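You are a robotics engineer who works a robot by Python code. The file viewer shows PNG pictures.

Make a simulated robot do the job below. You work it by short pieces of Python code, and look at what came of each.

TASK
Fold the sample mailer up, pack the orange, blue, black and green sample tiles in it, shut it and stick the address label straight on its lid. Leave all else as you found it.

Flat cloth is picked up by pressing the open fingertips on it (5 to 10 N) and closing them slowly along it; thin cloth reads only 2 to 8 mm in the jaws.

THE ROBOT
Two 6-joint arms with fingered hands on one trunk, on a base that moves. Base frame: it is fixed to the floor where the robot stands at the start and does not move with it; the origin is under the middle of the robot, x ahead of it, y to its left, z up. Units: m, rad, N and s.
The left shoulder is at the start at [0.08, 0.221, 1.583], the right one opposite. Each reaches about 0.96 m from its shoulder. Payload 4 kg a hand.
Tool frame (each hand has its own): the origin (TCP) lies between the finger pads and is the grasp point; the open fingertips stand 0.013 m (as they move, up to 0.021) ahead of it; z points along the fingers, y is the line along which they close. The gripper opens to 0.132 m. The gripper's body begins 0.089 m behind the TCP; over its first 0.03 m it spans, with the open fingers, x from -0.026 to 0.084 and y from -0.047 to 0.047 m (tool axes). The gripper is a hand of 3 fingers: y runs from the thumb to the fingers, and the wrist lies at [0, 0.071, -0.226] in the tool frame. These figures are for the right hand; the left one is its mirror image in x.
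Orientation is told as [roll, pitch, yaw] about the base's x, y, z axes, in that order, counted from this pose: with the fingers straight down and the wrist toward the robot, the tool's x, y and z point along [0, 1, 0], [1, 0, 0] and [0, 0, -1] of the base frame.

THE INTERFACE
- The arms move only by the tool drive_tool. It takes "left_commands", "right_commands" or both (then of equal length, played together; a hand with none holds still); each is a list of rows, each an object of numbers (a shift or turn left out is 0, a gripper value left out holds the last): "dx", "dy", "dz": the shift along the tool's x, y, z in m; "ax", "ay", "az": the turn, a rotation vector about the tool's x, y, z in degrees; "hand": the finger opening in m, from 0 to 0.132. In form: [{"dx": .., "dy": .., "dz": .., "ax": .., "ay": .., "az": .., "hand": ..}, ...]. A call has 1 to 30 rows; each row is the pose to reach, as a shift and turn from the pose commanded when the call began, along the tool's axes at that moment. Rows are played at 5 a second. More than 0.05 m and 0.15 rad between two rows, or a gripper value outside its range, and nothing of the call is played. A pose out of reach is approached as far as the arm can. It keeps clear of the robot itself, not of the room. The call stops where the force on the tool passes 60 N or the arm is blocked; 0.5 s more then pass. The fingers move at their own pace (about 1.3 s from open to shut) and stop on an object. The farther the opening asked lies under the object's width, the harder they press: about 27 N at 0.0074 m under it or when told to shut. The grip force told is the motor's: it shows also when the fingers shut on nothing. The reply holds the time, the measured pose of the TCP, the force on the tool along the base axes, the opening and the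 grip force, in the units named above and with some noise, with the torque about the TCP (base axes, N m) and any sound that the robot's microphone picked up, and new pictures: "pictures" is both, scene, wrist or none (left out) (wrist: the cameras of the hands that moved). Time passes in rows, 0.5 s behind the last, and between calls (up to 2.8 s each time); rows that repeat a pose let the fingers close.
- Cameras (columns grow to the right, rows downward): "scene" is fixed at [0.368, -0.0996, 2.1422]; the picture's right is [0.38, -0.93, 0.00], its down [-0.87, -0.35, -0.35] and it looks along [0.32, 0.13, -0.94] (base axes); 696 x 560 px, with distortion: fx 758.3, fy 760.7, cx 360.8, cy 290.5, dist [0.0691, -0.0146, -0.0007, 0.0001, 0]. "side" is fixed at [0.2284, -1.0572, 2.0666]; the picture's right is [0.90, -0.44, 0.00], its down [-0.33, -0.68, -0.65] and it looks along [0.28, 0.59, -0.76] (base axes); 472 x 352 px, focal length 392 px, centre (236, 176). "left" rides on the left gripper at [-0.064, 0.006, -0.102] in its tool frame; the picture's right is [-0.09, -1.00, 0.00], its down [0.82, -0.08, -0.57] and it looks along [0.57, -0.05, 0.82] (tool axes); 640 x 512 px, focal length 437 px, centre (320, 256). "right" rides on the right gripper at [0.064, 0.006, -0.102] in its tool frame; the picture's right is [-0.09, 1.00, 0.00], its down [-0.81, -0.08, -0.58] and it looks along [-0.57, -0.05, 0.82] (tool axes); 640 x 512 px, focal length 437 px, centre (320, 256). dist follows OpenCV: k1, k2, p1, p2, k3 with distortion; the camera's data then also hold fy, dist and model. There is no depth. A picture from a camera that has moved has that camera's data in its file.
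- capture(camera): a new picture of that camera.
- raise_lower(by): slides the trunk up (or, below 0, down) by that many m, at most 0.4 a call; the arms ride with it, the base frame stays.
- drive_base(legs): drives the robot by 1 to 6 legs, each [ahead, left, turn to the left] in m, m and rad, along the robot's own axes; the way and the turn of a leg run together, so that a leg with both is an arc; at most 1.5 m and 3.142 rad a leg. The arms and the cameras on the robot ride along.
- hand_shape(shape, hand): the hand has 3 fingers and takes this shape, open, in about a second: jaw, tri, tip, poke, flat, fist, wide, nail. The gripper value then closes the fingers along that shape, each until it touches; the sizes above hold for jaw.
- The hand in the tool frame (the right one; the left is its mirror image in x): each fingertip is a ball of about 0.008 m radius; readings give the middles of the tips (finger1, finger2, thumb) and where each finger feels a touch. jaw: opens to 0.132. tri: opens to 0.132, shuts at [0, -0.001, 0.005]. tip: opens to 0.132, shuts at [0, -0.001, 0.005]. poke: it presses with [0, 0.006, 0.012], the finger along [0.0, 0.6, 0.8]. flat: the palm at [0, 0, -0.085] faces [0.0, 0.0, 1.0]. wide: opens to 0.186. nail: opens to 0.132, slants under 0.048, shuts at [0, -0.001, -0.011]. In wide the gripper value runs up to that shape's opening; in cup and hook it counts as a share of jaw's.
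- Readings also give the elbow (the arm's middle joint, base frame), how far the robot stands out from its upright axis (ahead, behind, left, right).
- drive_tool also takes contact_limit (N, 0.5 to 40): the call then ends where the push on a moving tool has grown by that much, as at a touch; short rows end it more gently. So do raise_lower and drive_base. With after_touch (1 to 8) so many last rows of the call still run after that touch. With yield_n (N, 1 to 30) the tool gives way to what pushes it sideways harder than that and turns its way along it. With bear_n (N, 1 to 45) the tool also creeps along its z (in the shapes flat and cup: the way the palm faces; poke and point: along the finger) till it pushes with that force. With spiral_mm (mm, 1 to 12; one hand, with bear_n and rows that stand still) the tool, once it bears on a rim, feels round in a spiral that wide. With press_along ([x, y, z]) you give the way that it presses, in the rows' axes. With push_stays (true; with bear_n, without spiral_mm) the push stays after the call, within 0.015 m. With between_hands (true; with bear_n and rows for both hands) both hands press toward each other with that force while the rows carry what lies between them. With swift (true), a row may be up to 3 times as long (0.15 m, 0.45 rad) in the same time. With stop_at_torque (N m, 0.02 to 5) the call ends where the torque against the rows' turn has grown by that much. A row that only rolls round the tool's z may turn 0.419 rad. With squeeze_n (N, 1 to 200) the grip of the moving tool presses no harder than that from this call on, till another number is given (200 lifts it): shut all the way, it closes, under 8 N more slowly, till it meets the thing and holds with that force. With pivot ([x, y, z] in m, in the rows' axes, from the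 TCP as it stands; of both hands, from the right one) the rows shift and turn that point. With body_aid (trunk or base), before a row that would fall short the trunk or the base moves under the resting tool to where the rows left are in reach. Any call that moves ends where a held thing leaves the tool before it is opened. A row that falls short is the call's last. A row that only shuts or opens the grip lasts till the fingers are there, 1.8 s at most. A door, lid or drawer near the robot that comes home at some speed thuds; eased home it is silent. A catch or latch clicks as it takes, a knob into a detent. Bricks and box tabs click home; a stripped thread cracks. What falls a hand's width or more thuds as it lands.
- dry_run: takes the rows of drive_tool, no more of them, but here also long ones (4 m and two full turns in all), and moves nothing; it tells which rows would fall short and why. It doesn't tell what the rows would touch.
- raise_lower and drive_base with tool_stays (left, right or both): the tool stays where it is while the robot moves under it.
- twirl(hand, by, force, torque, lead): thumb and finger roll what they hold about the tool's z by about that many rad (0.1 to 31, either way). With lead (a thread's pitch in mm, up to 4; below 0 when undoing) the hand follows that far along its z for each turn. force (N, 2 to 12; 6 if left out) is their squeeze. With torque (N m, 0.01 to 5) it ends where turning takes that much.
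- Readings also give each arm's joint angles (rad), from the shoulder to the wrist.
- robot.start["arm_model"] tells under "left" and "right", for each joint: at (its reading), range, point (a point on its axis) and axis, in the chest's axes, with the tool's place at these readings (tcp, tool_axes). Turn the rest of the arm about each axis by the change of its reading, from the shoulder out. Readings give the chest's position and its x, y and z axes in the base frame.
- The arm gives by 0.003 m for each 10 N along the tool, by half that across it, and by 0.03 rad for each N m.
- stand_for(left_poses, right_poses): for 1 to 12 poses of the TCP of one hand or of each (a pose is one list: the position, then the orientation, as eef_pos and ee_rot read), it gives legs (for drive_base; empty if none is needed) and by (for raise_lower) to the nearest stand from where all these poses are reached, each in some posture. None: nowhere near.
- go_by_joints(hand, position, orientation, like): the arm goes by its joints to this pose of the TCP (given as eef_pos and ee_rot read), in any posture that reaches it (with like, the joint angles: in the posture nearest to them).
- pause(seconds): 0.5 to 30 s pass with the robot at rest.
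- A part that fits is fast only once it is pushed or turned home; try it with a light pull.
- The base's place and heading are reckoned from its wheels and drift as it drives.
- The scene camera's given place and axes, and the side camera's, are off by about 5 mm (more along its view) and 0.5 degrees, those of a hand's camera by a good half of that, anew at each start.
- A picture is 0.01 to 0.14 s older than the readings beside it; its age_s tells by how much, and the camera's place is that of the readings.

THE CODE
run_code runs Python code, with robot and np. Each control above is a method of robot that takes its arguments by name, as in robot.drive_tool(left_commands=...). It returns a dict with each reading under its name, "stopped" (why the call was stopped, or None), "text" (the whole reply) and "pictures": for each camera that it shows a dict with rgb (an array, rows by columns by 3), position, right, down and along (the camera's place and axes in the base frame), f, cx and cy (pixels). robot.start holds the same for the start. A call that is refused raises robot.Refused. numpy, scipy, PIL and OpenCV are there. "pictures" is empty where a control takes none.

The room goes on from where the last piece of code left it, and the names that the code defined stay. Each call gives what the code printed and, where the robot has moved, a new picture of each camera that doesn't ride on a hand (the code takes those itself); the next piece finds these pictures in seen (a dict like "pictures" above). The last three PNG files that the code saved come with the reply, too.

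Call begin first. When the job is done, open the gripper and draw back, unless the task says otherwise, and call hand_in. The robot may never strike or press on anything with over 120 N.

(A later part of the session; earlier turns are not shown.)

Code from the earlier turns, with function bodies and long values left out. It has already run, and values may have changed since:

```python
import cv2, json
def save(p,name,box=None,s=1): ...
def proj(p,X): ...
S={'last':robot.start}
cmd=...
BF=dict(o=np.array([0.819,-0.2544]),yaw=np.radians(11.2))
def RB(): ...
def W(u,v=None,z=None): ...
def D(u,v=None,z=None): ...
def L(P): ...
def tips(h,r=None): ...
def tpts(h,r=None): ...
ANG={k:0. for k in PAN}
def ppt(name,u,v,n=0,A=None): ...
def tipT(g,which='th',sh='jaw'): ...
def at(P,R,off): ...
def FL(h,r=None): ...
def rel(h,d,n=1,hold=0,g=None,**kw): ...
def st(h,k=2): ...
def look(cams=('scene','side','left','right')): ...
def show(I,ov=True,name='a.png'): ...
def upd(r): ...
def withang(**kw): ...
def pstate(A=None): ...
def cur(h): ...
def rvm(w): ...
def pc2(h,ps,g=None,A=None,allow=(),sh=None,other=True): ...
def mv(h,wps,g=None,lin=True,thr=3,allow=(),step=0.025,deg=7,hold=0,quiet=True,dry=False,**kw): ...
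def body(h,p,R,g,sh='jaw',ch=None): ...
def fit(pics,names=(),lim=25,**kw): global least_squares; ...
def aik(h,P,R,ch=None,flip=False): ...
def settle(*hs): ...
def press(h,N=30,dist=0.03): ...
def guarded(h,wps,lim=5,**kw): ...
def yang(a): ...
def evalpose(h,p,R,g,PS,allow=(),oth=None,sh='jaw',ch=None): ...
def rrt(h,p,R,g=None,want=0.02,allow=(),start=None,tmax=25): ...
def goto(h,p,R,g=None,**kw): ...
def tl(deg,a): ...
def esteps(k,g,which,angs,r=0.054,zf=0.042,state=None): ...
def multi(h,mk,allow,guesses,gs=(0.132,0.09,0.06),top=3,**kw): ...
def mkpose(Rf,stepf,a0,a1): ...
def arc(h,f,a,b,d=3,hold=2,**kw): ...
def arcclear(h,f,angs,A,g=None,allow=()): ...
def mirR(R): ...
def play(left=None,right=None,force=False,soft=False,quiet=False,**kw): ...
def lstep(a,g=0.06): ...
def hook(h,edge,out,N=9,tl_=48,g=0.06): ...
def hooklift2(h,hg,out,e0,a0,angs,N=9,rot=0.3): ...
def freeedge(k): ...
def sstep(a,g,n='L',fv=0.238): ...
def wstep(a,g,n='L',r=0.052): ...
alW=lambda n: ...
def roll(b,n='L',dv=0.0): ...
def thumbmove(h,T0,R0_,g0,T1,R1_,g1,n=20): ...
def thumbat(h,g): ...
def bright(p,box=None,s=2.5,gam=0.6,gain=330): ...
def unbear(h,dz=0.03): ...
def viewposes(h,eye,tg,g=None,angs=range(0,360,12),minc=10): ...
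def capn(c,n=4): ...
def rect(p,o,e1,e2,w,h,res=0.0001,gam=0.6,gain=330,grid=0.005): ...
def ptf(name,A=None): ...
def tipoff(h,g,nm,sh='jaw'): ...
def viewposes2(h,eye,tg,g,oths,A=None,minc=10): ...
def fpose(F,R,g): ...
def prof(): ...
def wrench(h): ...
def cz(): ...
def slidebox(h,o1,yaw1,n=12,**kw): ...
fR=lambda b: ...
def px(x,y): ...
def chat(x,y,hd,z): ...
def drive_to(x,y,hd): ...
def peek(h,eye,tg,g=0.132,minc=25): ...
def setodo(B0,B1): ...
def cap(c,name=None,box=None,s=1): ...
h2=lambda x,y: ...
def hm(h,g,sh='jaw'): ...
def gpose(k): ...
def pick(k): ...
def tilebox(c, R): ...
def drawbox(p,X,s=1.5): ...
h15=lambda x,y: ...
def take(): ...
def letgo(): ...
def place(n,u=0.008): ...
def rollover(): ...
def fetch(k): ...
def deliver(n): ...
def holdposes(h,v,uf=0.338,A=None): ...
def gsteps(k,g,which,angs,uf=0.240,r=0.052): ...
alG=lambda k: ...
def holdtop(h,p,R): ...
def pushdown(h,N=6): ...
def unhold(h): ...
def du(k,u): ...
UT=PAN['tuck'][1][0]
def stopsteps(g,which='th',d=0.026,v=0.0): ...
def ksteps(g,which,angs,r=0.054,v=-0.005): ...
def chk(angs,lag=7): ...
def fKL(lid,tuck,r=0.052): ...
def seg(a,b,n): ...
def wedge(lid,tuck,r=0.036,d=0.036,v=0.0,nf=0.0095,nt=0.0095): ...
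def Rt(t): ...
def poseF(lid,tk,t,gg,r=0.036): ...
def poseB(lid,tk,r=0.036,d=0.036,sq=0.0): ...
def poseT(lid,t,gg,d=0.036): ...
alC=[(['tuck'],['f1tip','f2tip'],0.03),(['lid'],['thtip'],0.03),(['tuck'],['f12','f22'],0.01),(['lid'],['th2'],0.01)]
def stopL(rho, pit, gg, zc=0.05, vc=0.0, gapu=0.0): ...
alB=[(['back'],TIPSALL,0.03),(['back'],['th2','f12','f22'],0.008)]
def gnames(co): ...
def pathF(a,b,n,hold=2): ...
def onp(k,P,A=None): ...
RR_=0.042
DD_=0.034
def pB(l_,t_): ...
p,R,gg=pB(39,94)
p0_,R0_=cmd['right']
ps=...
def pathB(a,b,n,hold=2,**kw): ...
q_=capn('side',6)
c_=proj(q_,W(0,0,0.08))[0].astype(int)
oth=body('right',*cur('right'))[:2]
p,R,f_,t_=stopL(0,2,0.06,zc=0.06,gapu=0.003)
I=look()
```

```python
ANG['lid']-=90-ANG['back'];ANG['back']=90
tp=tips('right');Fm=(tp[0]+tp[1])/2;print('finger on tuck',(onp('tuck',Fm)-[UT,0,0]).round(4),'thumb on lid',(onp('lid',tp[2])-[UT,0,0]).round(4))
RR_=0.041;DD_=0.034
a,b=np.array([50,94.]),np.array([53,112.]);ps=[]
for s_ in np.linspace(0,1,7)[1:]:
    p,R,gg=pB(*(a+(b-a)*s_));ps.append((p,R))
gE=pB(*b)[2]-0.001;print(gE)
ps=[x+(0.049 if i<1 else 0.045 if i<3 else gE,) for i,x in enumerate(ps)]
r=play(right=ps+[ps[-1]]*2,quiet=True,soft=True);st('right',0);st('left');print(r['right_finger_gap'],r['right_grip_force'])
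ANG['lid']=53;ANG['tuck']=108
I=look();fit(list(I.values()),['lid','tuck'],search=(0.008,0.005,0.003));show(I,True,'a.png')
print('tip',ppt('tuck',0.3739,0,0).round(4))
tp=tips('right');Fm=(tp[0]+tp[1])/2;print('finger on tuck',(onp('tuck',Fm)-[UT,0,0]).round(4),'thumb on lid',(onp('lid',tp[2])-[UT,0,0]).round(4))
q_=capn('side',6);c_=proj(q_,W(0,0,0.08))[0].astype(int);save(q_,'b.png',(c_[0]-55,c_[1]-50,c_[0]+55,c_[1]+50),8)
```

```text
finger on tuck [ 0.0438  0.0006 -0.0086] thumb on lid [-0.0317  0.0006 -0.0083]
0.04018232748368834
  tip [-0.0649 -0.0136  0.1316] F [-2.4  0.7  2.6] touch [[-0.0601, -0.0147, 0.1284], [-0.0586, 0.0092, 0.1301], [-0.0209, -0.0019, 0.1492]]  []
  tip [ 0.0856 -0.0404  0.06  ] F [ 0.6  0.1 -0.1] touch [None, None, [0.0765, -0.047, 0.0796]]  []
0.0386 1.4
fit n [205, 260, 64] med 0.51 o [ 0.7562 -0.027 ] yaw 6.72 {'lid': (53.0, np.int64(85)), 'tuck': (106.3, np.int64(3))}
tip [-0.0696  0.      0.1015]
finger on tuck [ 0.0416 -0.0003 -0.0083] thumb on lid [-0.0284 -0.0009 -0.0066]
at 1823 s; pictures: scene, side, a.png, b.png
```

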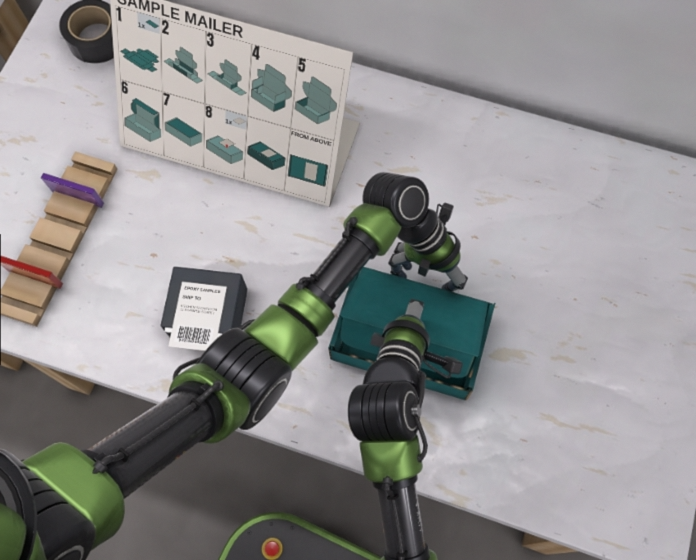

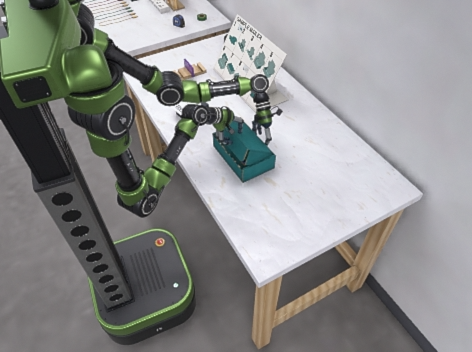

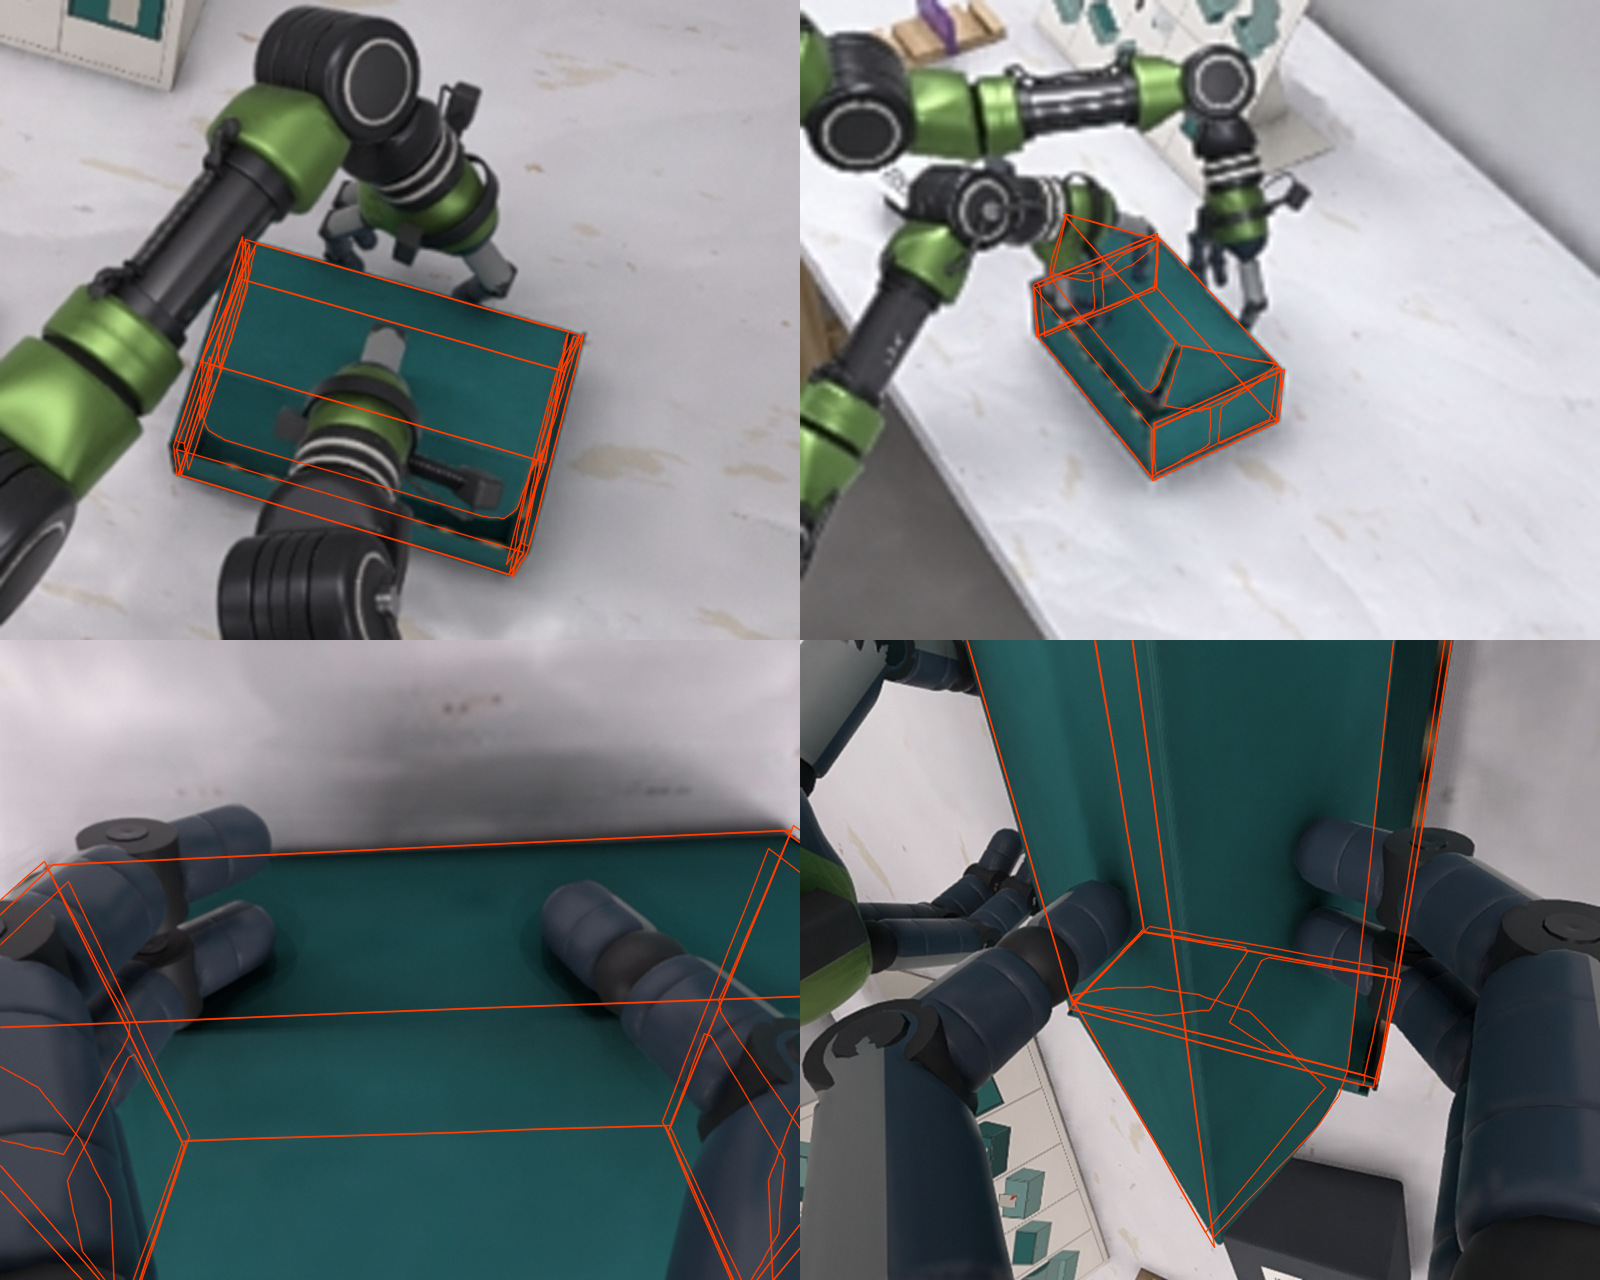

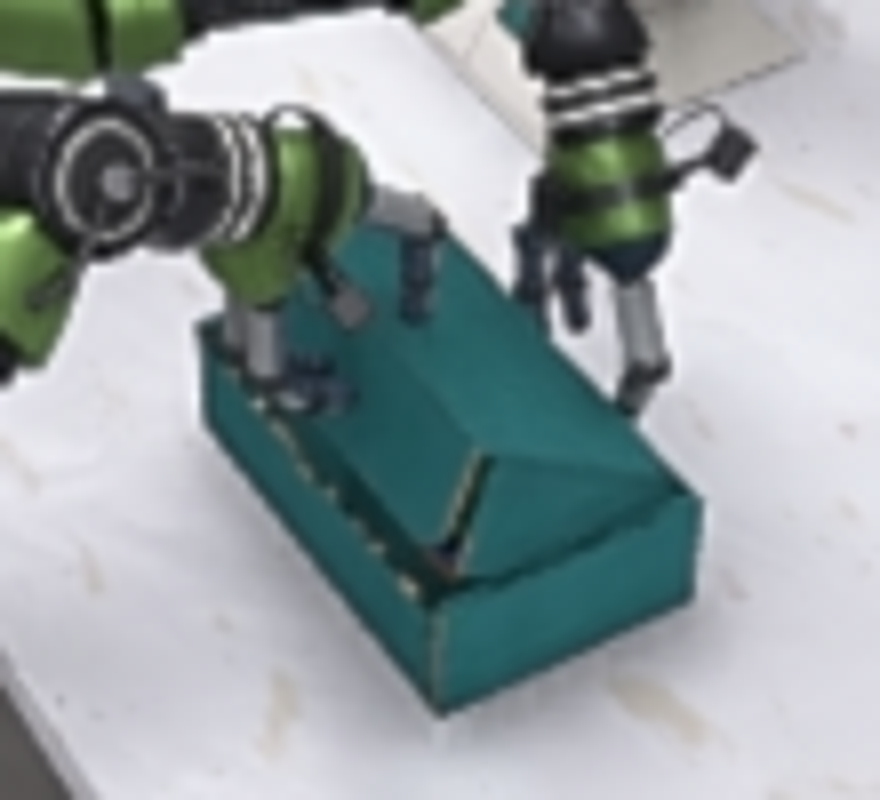

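```python
BF['o']=np.array([0.7546,-0.0252]);BF['yaw']=np.radians(6.9)
pathB((53,112),(59,113),4)
ANG['lid']=59;ANG['tuck']=109
I=look();show({'r':I['right'],'side':I['side']},True,'a.png')
save(bright(capn('right')['rgb']) if True else 0,'b.png',None,1.8)
print('tip',ppt('tuck',0.3739,0,0).round(4))
```

```text
(59, 113)  tip [-0.0702 -0.014   0.1162] F [-2.3  0.3  2.4] touch [[-0.0638, -0.0142, 0.1133], [-0.0635, 0.0099, 0.1151], [-0.0259, -0.0006, 0.1398]]  []
    gap 0.0398 0.6 left [ 1.1 -0.2 -0.1]
Traceback (most recent call last):
  File "code220", line 6, in <module>
    save(bright(capn('right')['rgb']) if True else 0,'b.png',None,1.8)
         ~~~~~~^^^^^^^^^^^^^^^^^^^^^^
  File "code86", line 3, in bright
    im=p['rgb'] if box is None else p['rgb'][box[1]:box[3],box[0]:box[2]]
       ~^^^^^^^
IndexError: only integers, slices (`:`), ellipsis (`...`), numpy.newaxis (`None`) and integer or boolean arrays are valid indices
at 1824 s; pictures: scene, side, a.png
```

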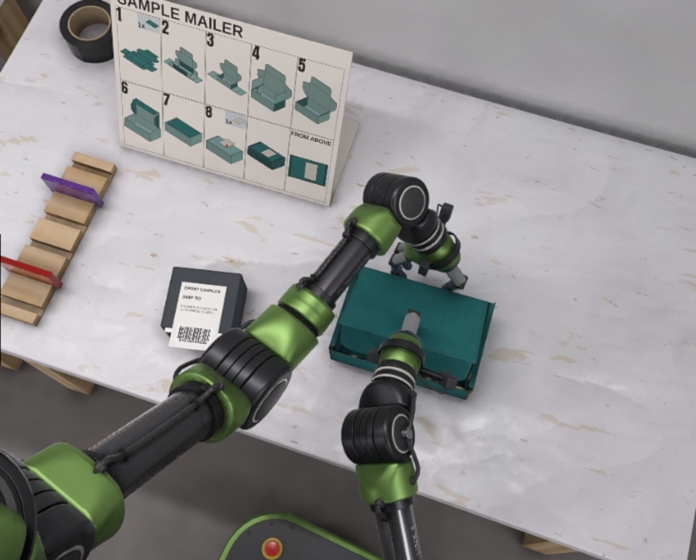

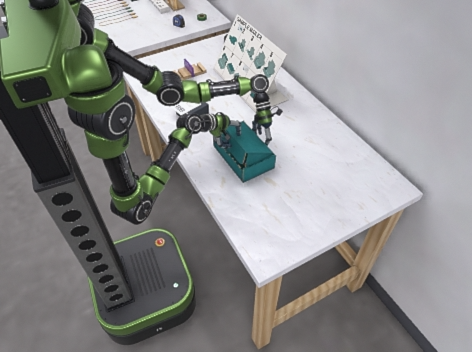

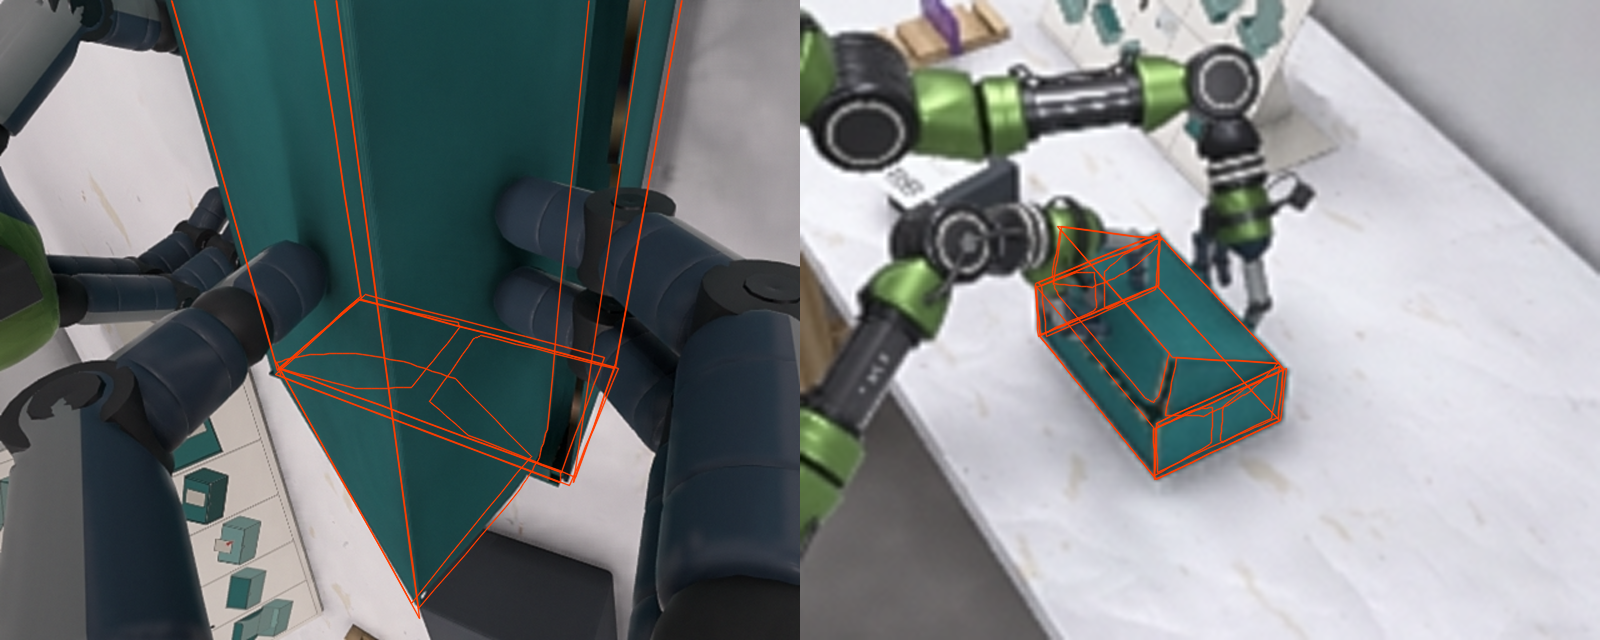

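```python
ANG['front']=90
r=pathB((59,113),(63,113),3)
if FL('right')[2]<6: r=pathB((63,113),(67,112),3)
ANG['lid']=67;ANG['tuck']=108
I=look();show(I,False,'a.png')
print('tip',ppt('tuck',0.3739,0,0).round(4))
q_=capn('side',6);c_=proj(q_,W(0,0,0.08))[0].astype(int);save(q_,'b.png',(c_[0]-55,c_[1]-50,c_[0]+55,c_[1]+50),8)
```

```text
(63, 113)  tip [-0.0745 -0.0148  0.1061] F [-2.5  0.1  2.1] touch [[-0.0673, -0.0151, 0.1058], [-0.0679, 0.0082, 0.1055], [-0.0317, -0.002, 0.1323]]  []
    gap 0.0399 1.2 left [ 1.3  0.2 -0.4]
(67, 112)  tip [-0.0746 -0.0143  0.0965] F [-2.6 -0.3  1.6] touch [[-0.0673, -0.0141, 0.0952], [-0.0677, 0.0097, 0.0954], [-0.0335, -0.0013, 0.1259]]  []
    gap 0.0397 0.1 left [ 1.6 -0.   0.2]
tip [-0.069   0.      0.0654]
at 1827 s; pictures: scene, side, a.png, b.png
```

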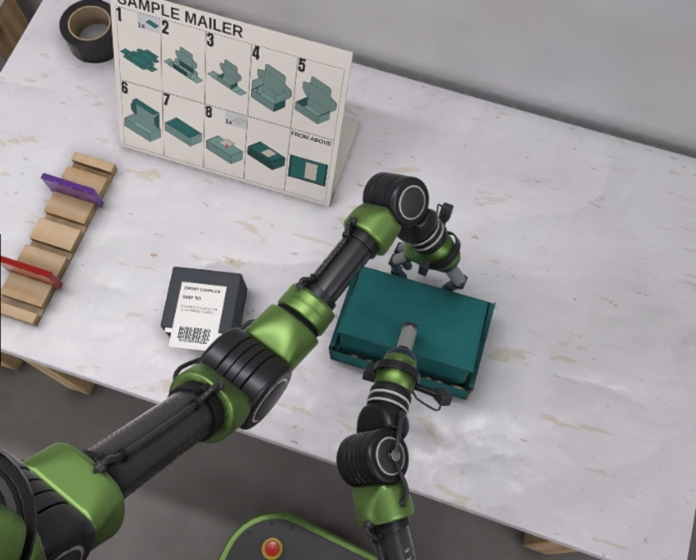

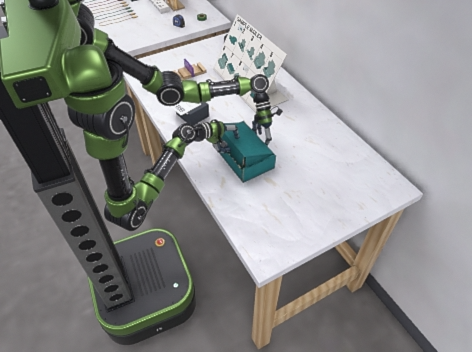

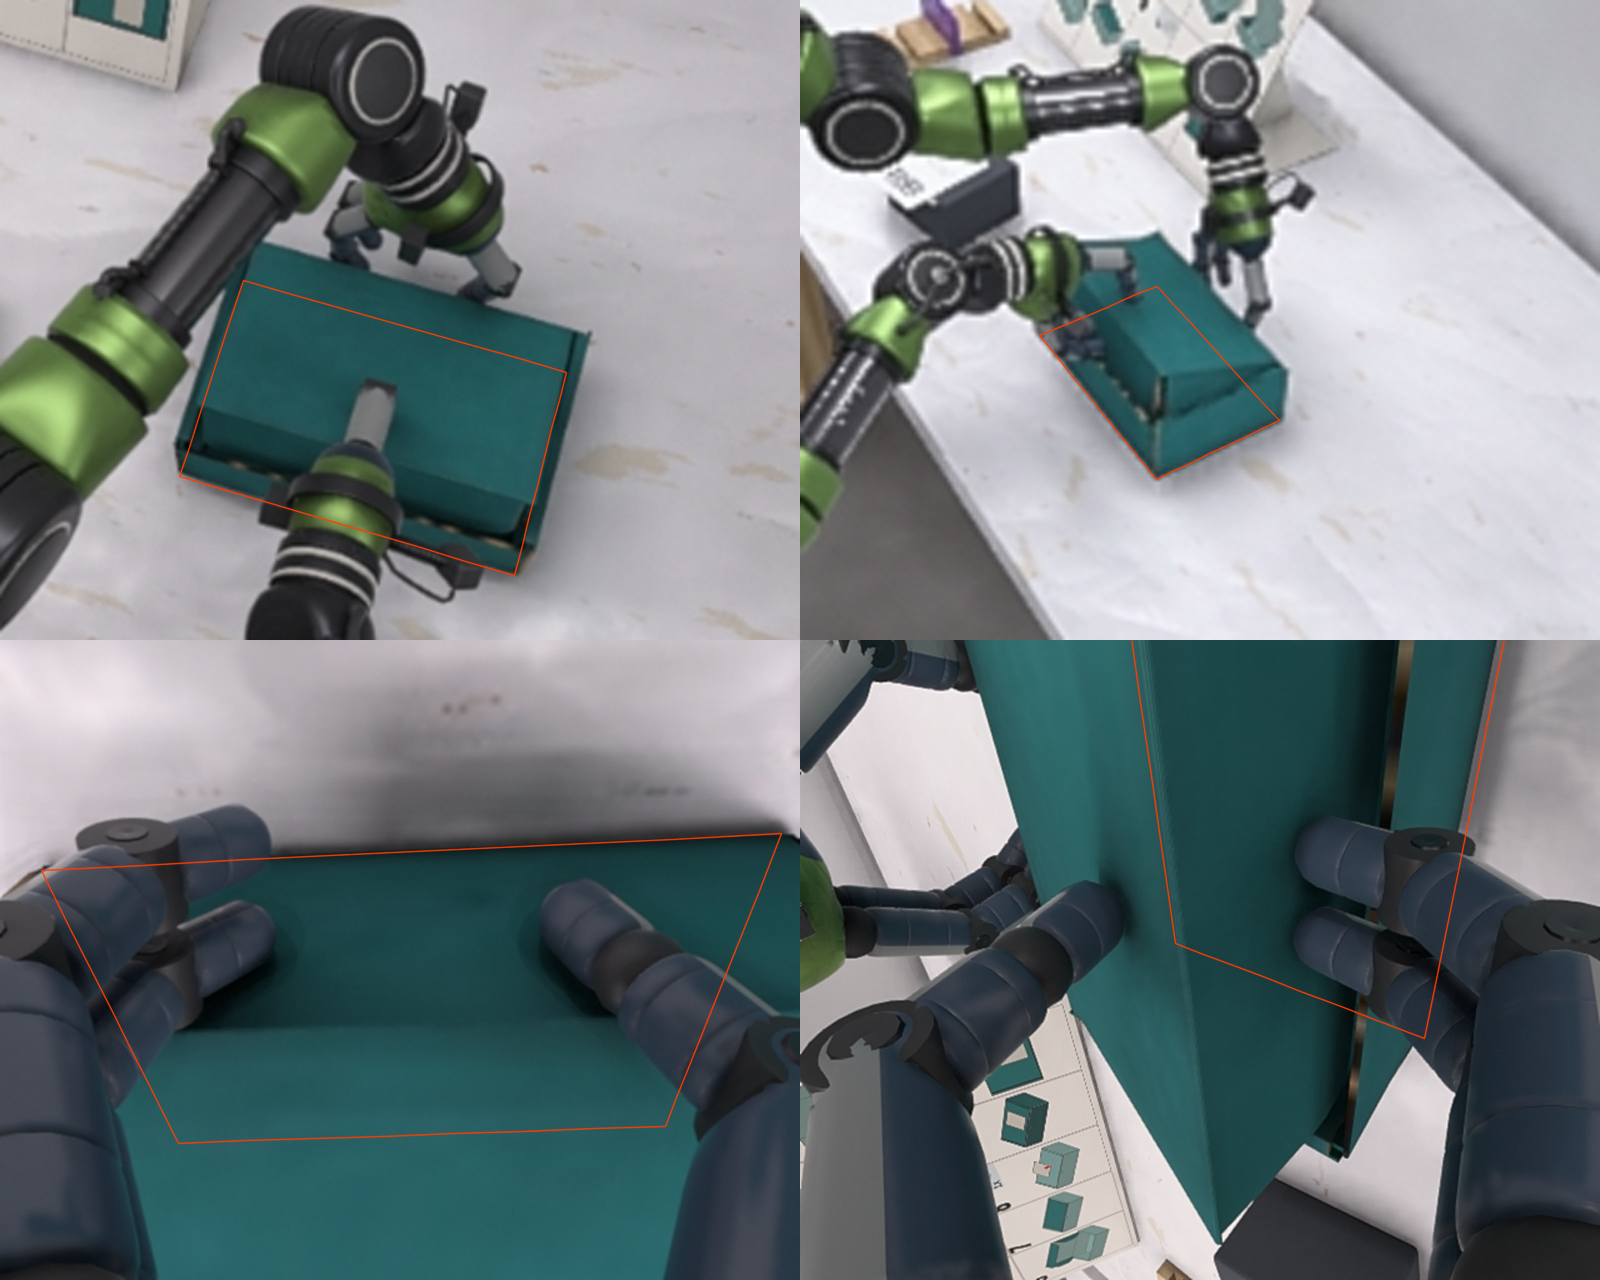

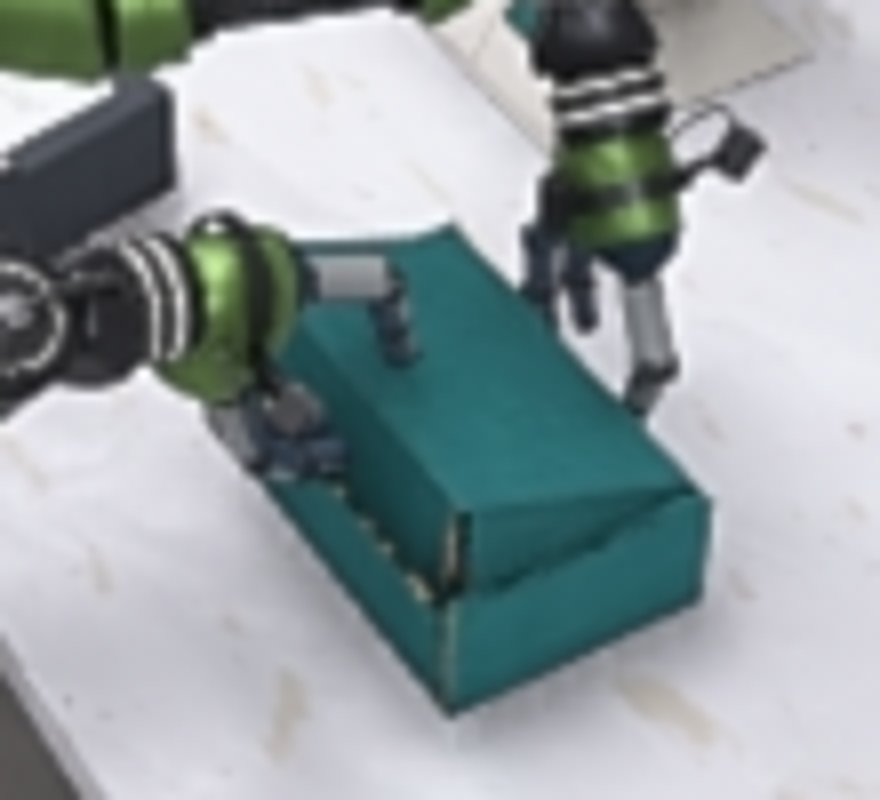

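```python
p0_,R0_=cmd['right'];g0_=gE
T0=L(p0_+R0_@tipT(g0_,'th'));o_=onp('lid',T0)-[UT,0,0];print(o_.round(4));t0_=np.degrees(np.arctan2((R0_[:,2]@RB())[0],-(R0_[:,2]@RB())[2]));print(t0_)
def pT(l_,t_,gg,n_=None):
    T=ppt('lid',UT+o_[0],o_[1],o_[2] if n_ is None else n_,withang(lid=l_));R=Rt(t_);return at(T,R,tipT(gg,'th')),R,gg
ps=[pT(67+3*s_,t0_+(18-t0_)*s_,g0_+0.04*s_) for s_ in np.linspace(0,1,11)[1:]]
print(pc2('right',ps,A=withang(lid=68,tuck=103),allow=alC,other=True))
r=play(right=ps+[ps[-1]]*2,quiet=True,soft=True);st('right');st('left');print(r['right_finger_gap'])
ANG['lid']=70;ANG['tuck']=101
I=look();show(I,False,'a.png')
```

```text
[-0.0333  0.     -0.0093]
38.744166238636204
(6.6, 'front', 'f1tip', 0)
  tip [-0.0304 -0.0017  0.1272] F [0.5 0.1 2.4] touch [None, None, [-0.0335, -0.0018, 0.1197]]  []
  tip [ 0.0864 -0.0404  0.0593] F [1.1 0.1 0.1] touch [None, None, [0.0769, -0.0472, 0.0793]]  []
0.0818
at 1830 s; pictures: scene, side, a.png
```

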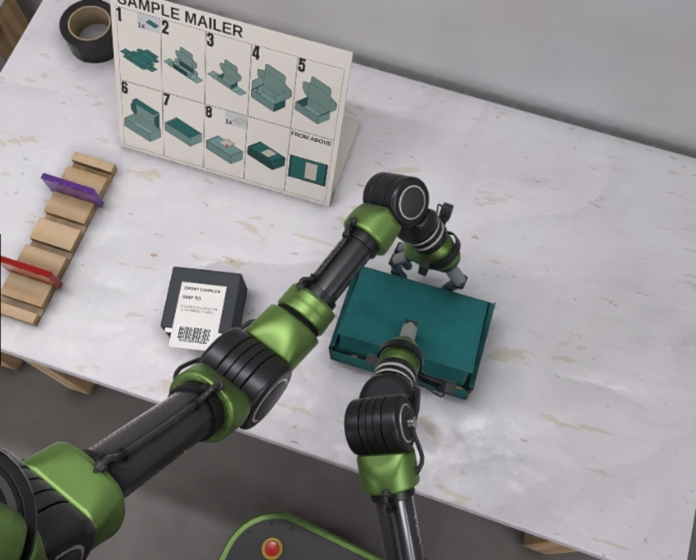

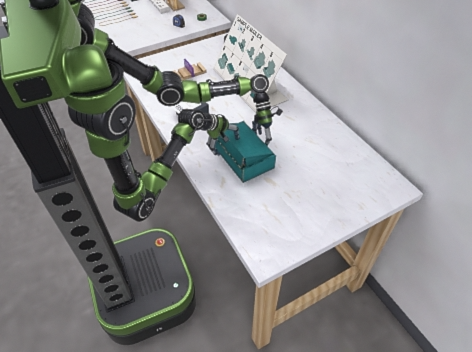

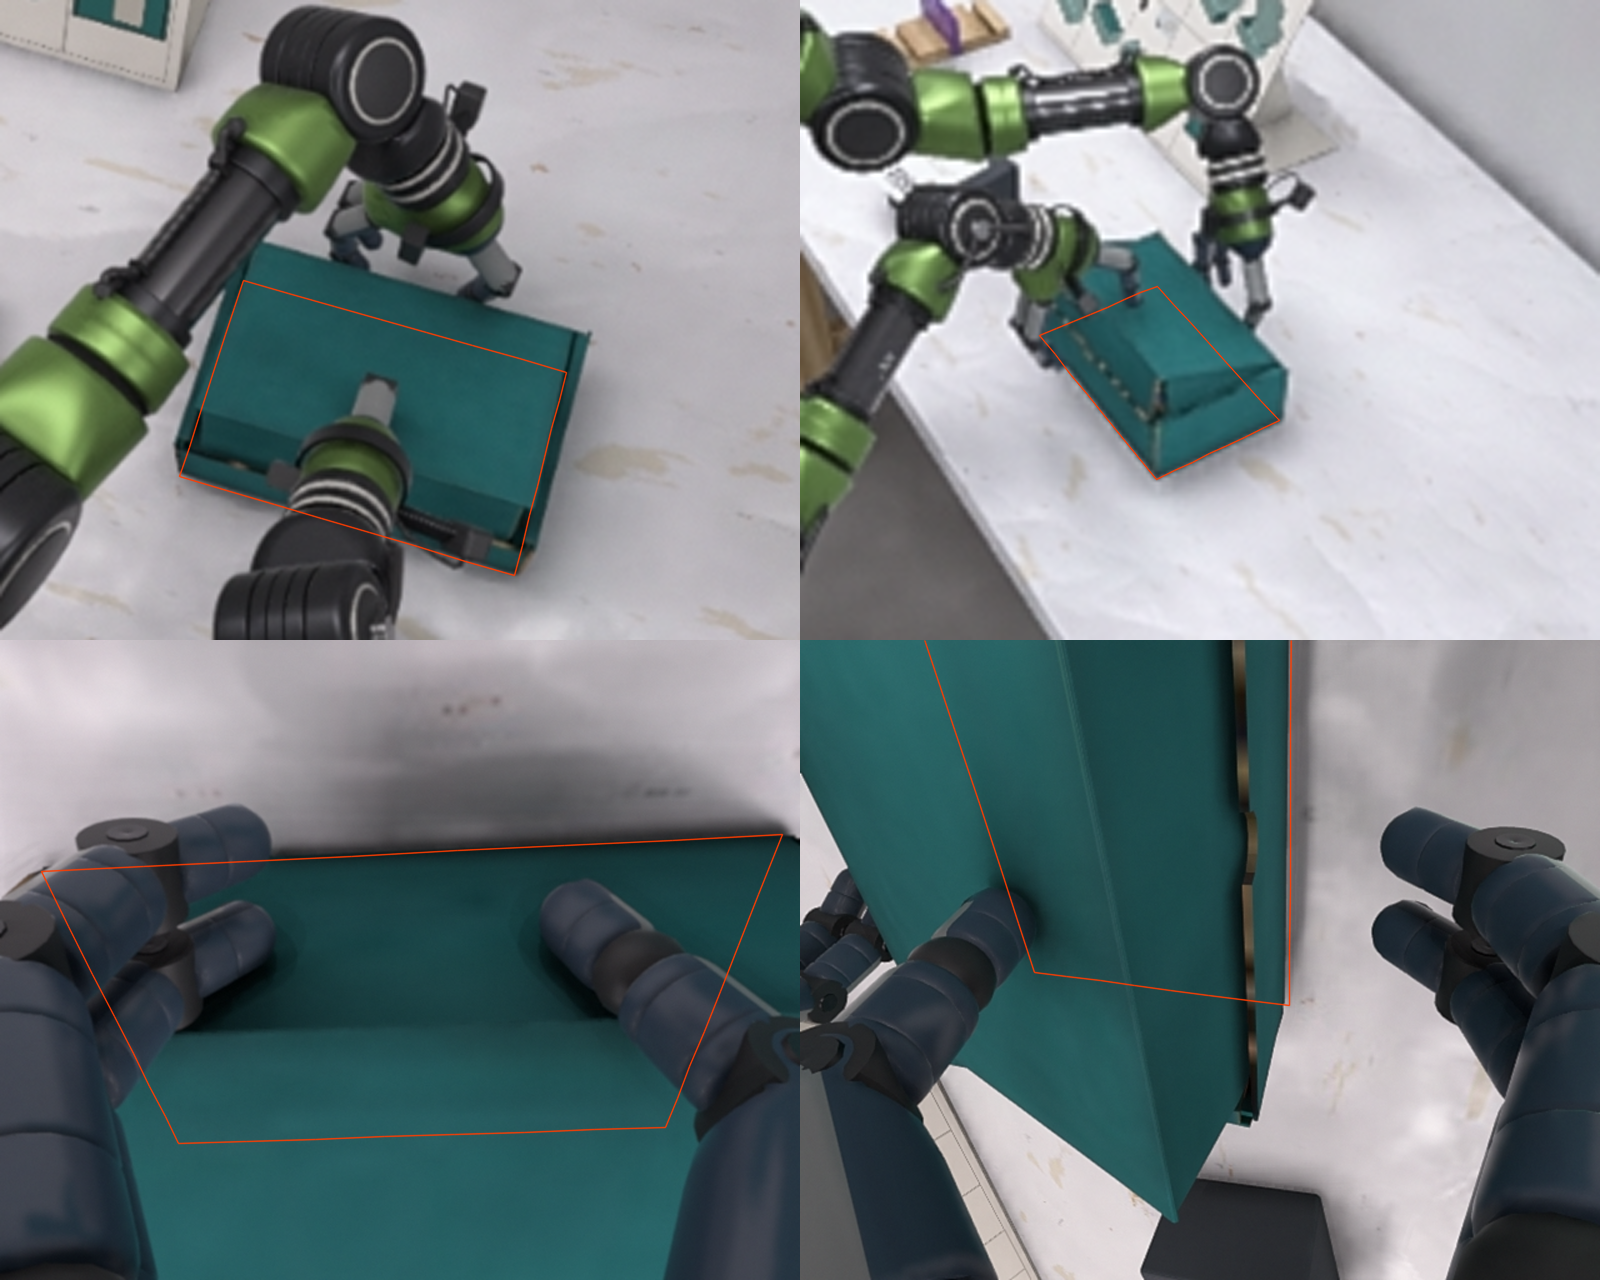

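```python
rel('left',[0.004,0,0],1,1)
gT=g0_+0.04;l0=70
for l_ in (75,80,84,87,89,91):
    n_=int(np.ceil((l_-l0)/1.5));ps=[pT(x,18-6*(x-70)/20,gT)[:2] for x in np.linspace(l0,l_,n_+1)[1:]]
    r=play(right=ps+[ps[-1]]*2,quiet=True,soft=True);l0=l_;print(l_,end='');st('right')
    if FL('right')[2]>12: break
ANG['lid']=min(l0,90);ANG['tuck']=90
I=look();show(I,False,'a.png')
```

```text
75  tip [-0.0363 -0.0022  0.1197] F [-0.1  0.1  2. ] touch [None, None, [-0.038, -0.0014, 0.11]]  []
80  tip [-0.0383 -0.0017  0.1078] F [ 0.  -0.   1.4] touch [None, None, [-0.0391, -0.0003, 0.1005]]  []
84  tip [-0.0415 -0.0003  0.0999] F [ 0.5 -0.4  1. ] touch [None, None, [-0.043, -0.0008, 0.0915]]  []
87  tip [-0.0411 -0.0013  0.095 ] F [0.4 0.3 1.3] touch [None, None, [-0.0415, -0.0017, 0.0871]]  []
89  tip [-0.0417 -0.0005  0.0901] F [0.7 0.  1.4] touch [None, None, [-0.0416, -0.0004, 0.082]]  []
91  tip [-0.0416 -0.0017  0.0874] F [0.3 0.8 1. ] touch [None, None, [-0.0368, -0.0023, 0.0793]]  []
at 1838 s; pictures: scene, side, a.png
```

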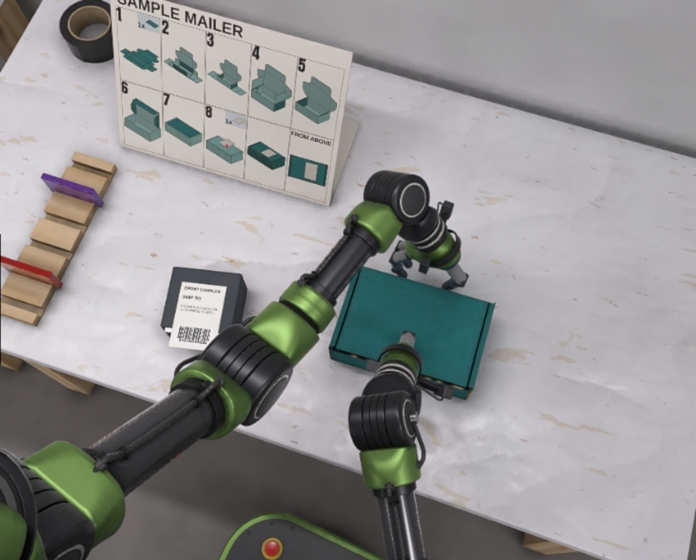

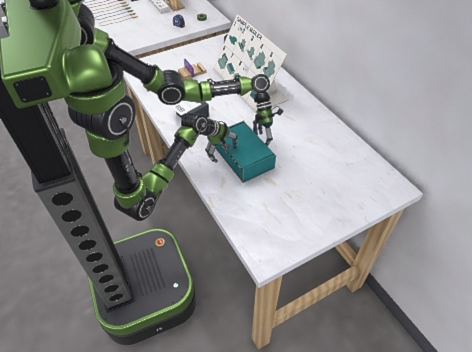

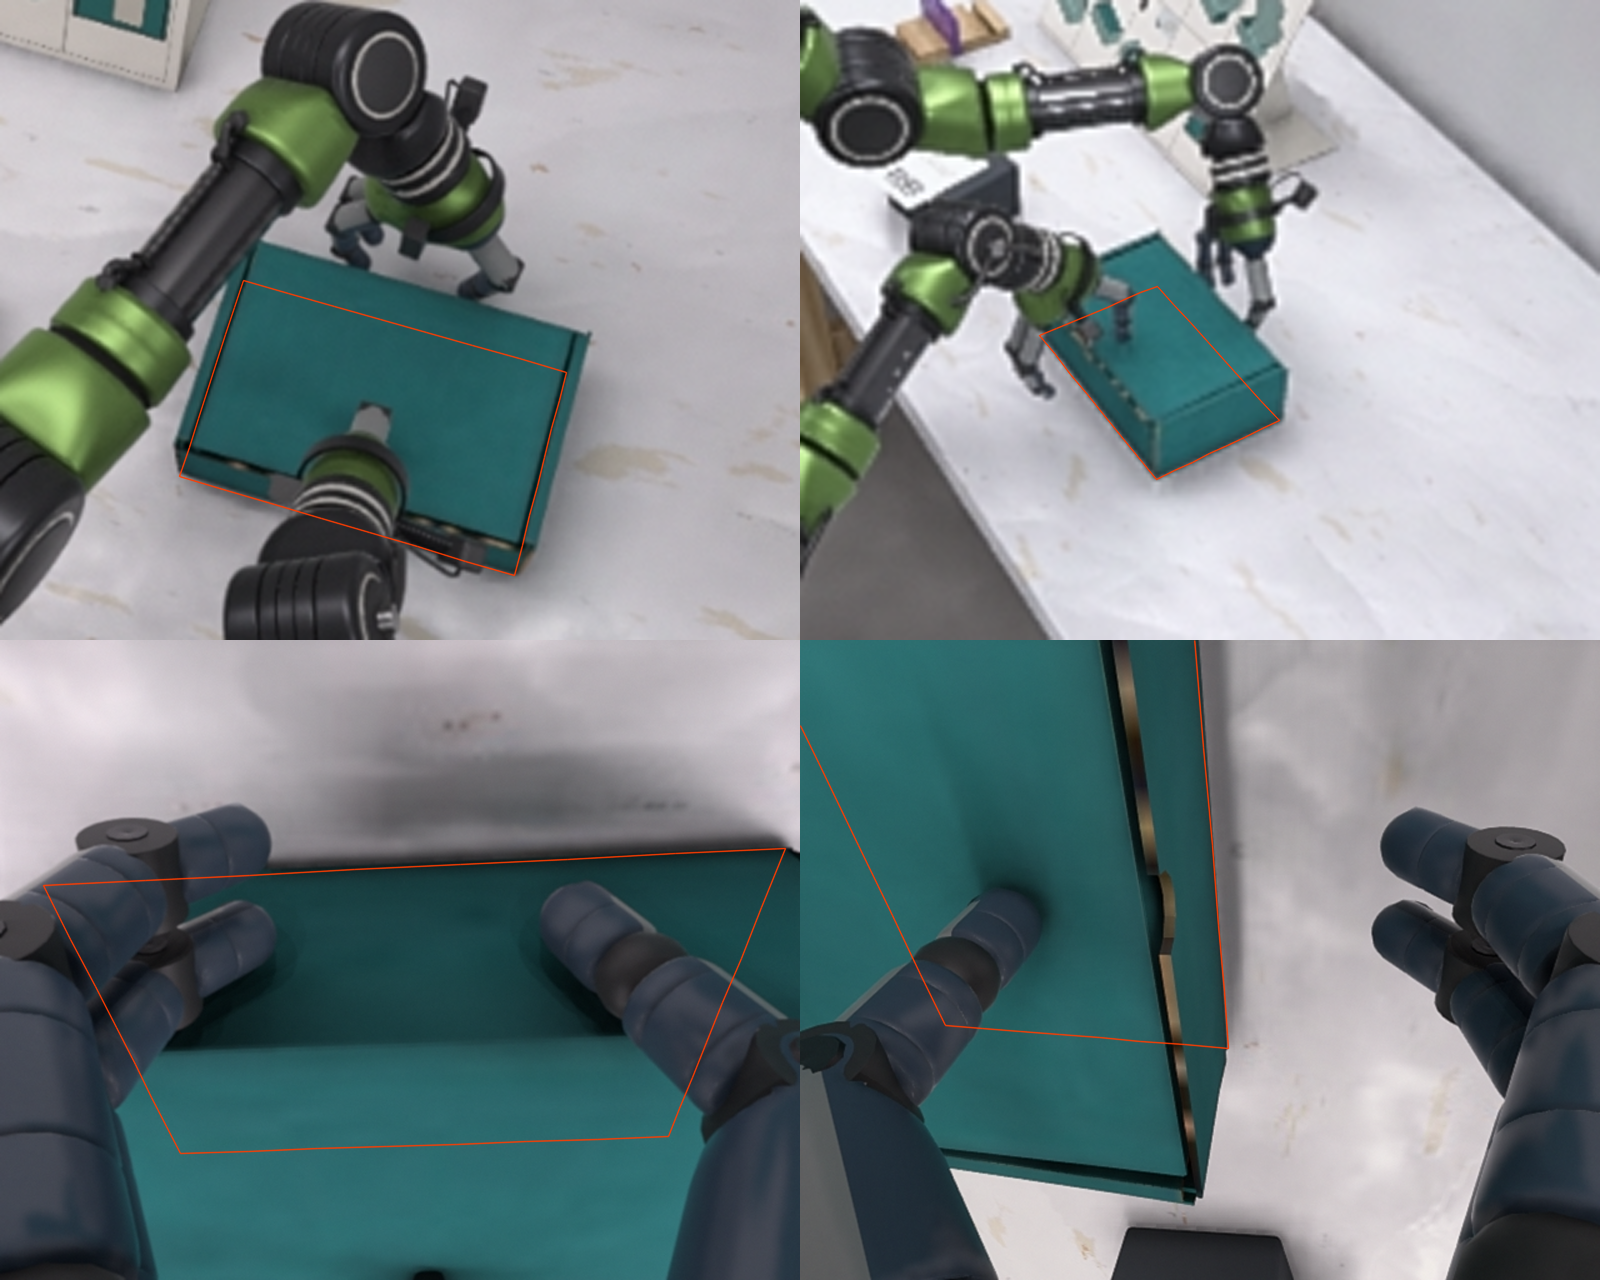

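```python
for i in range(10):
    rel('right',[0,0,-0.001],1,2,soft=True);st('right')
    if FL('right')[2]>9: break
I=look(('left','right'));show(I,False,'a.png')
```

```text
tip [-0.0425 -0.0016  0.0855] F [ 0.2 -0.6  2. ] touch [None, None, [-0.0368, -0.0019, 0.0769]]  []
  tip [-0.0426 -0.0016  0.0854] F [-0.   0.2  3.7] touch [None, None, [-0.0367, -0.0026, 0.0776]]  []
  tip [-0.0416 -0.0009  0.0856] F [-0.7 -0.8  5.6] touch [None, None, [-0.0349, -0.0027, 0.0774]]  []
  tip [-0.0414 -0.001   0.0852] F [-0.4 -0.   6.6] touch [None, None, [-0.035, -0.0028, 0.0772]]  []
  tip [-0.0418  0.0002  0.0854] F [-1.2 -0.2  8.6] touch [None, None, [-0.0361, -0.0016, 0.0775]]  []
  tip [-0.0417  0.0002  0.0857] F [-1.4 -0.1  9.2] touch [None, None, [-0.0353, -0.0019, 0.0786]]  []
at 1843 s; pictures: scene, side, a.png
```

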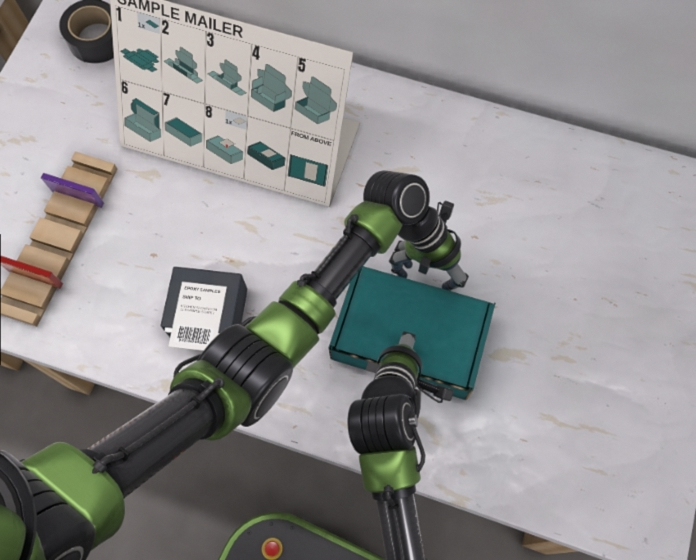

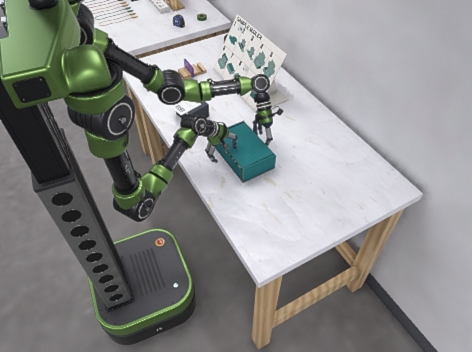

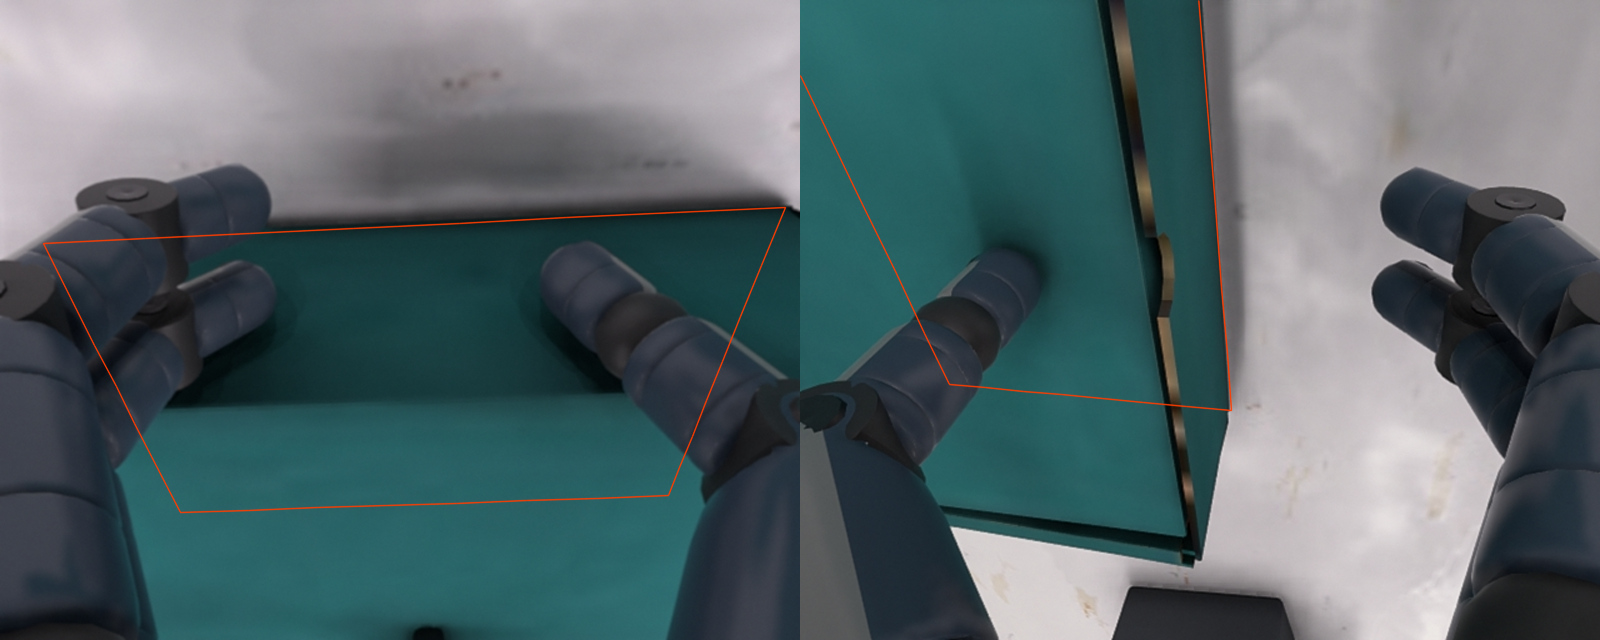

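```python
upd(robot.pause(seconds=6))
for i in range(9):
    rel('right',[0,0,0.003],1,1,soft=True);st('right')
I=look();fit(list(I.values()),['lid'],search=(0.008,0.005,0.003));show(I,False,'a.png')
```

```text
tip [-0.0416  0.0002  0.0855] F [-1.3 -0.6  7.3] touch [None, None, [-0.0353, -0.0028, 0.0779]]  []
  tip [-0.0404 -0.0025  0.0854] F [1.  1.  2.5] touch [None, None, [-0.0362, -0.004, 0.078]]  []
  tip [-0.0443 -0.0024  0.0865] F [ 0.5 -0.1  0.6] touch [None, None, None]  []
  tip [-0.0427 -0.0015  0.0897] F [ 0.1 -0.6 -0.2] touch [None, None, None]  []
  tip [-0.042  -0.0011  0.0916] F [ 0.1  0.4 -0.7] touch [None, None, None]  []
  tip [-0.0425 -0.0001  0.096 ] F [-0.4  0.5  0.6] touch [None, None, None]  []
  tip [-0.0421 -0.0014  0.099 ] F [-0.2  0.  -1.4] touch [None, None, None]  []
  tip [-0.0433 -0.0013  0.1018] F [0.6 0.2 0. ] touch [None, None, None]  []
  tip [-0.0418 -0.0015  0.1052] F [ 0.  -0.8  0.6] touch [None, None, None]  []
fit n [182, 284, 66] med 0.56 o [ 0.7557 -0.0255] yaw 6.89 {'lid': (85.8, np.int64(58))}
at 1854 s; pictures: scene, side, a.png
```

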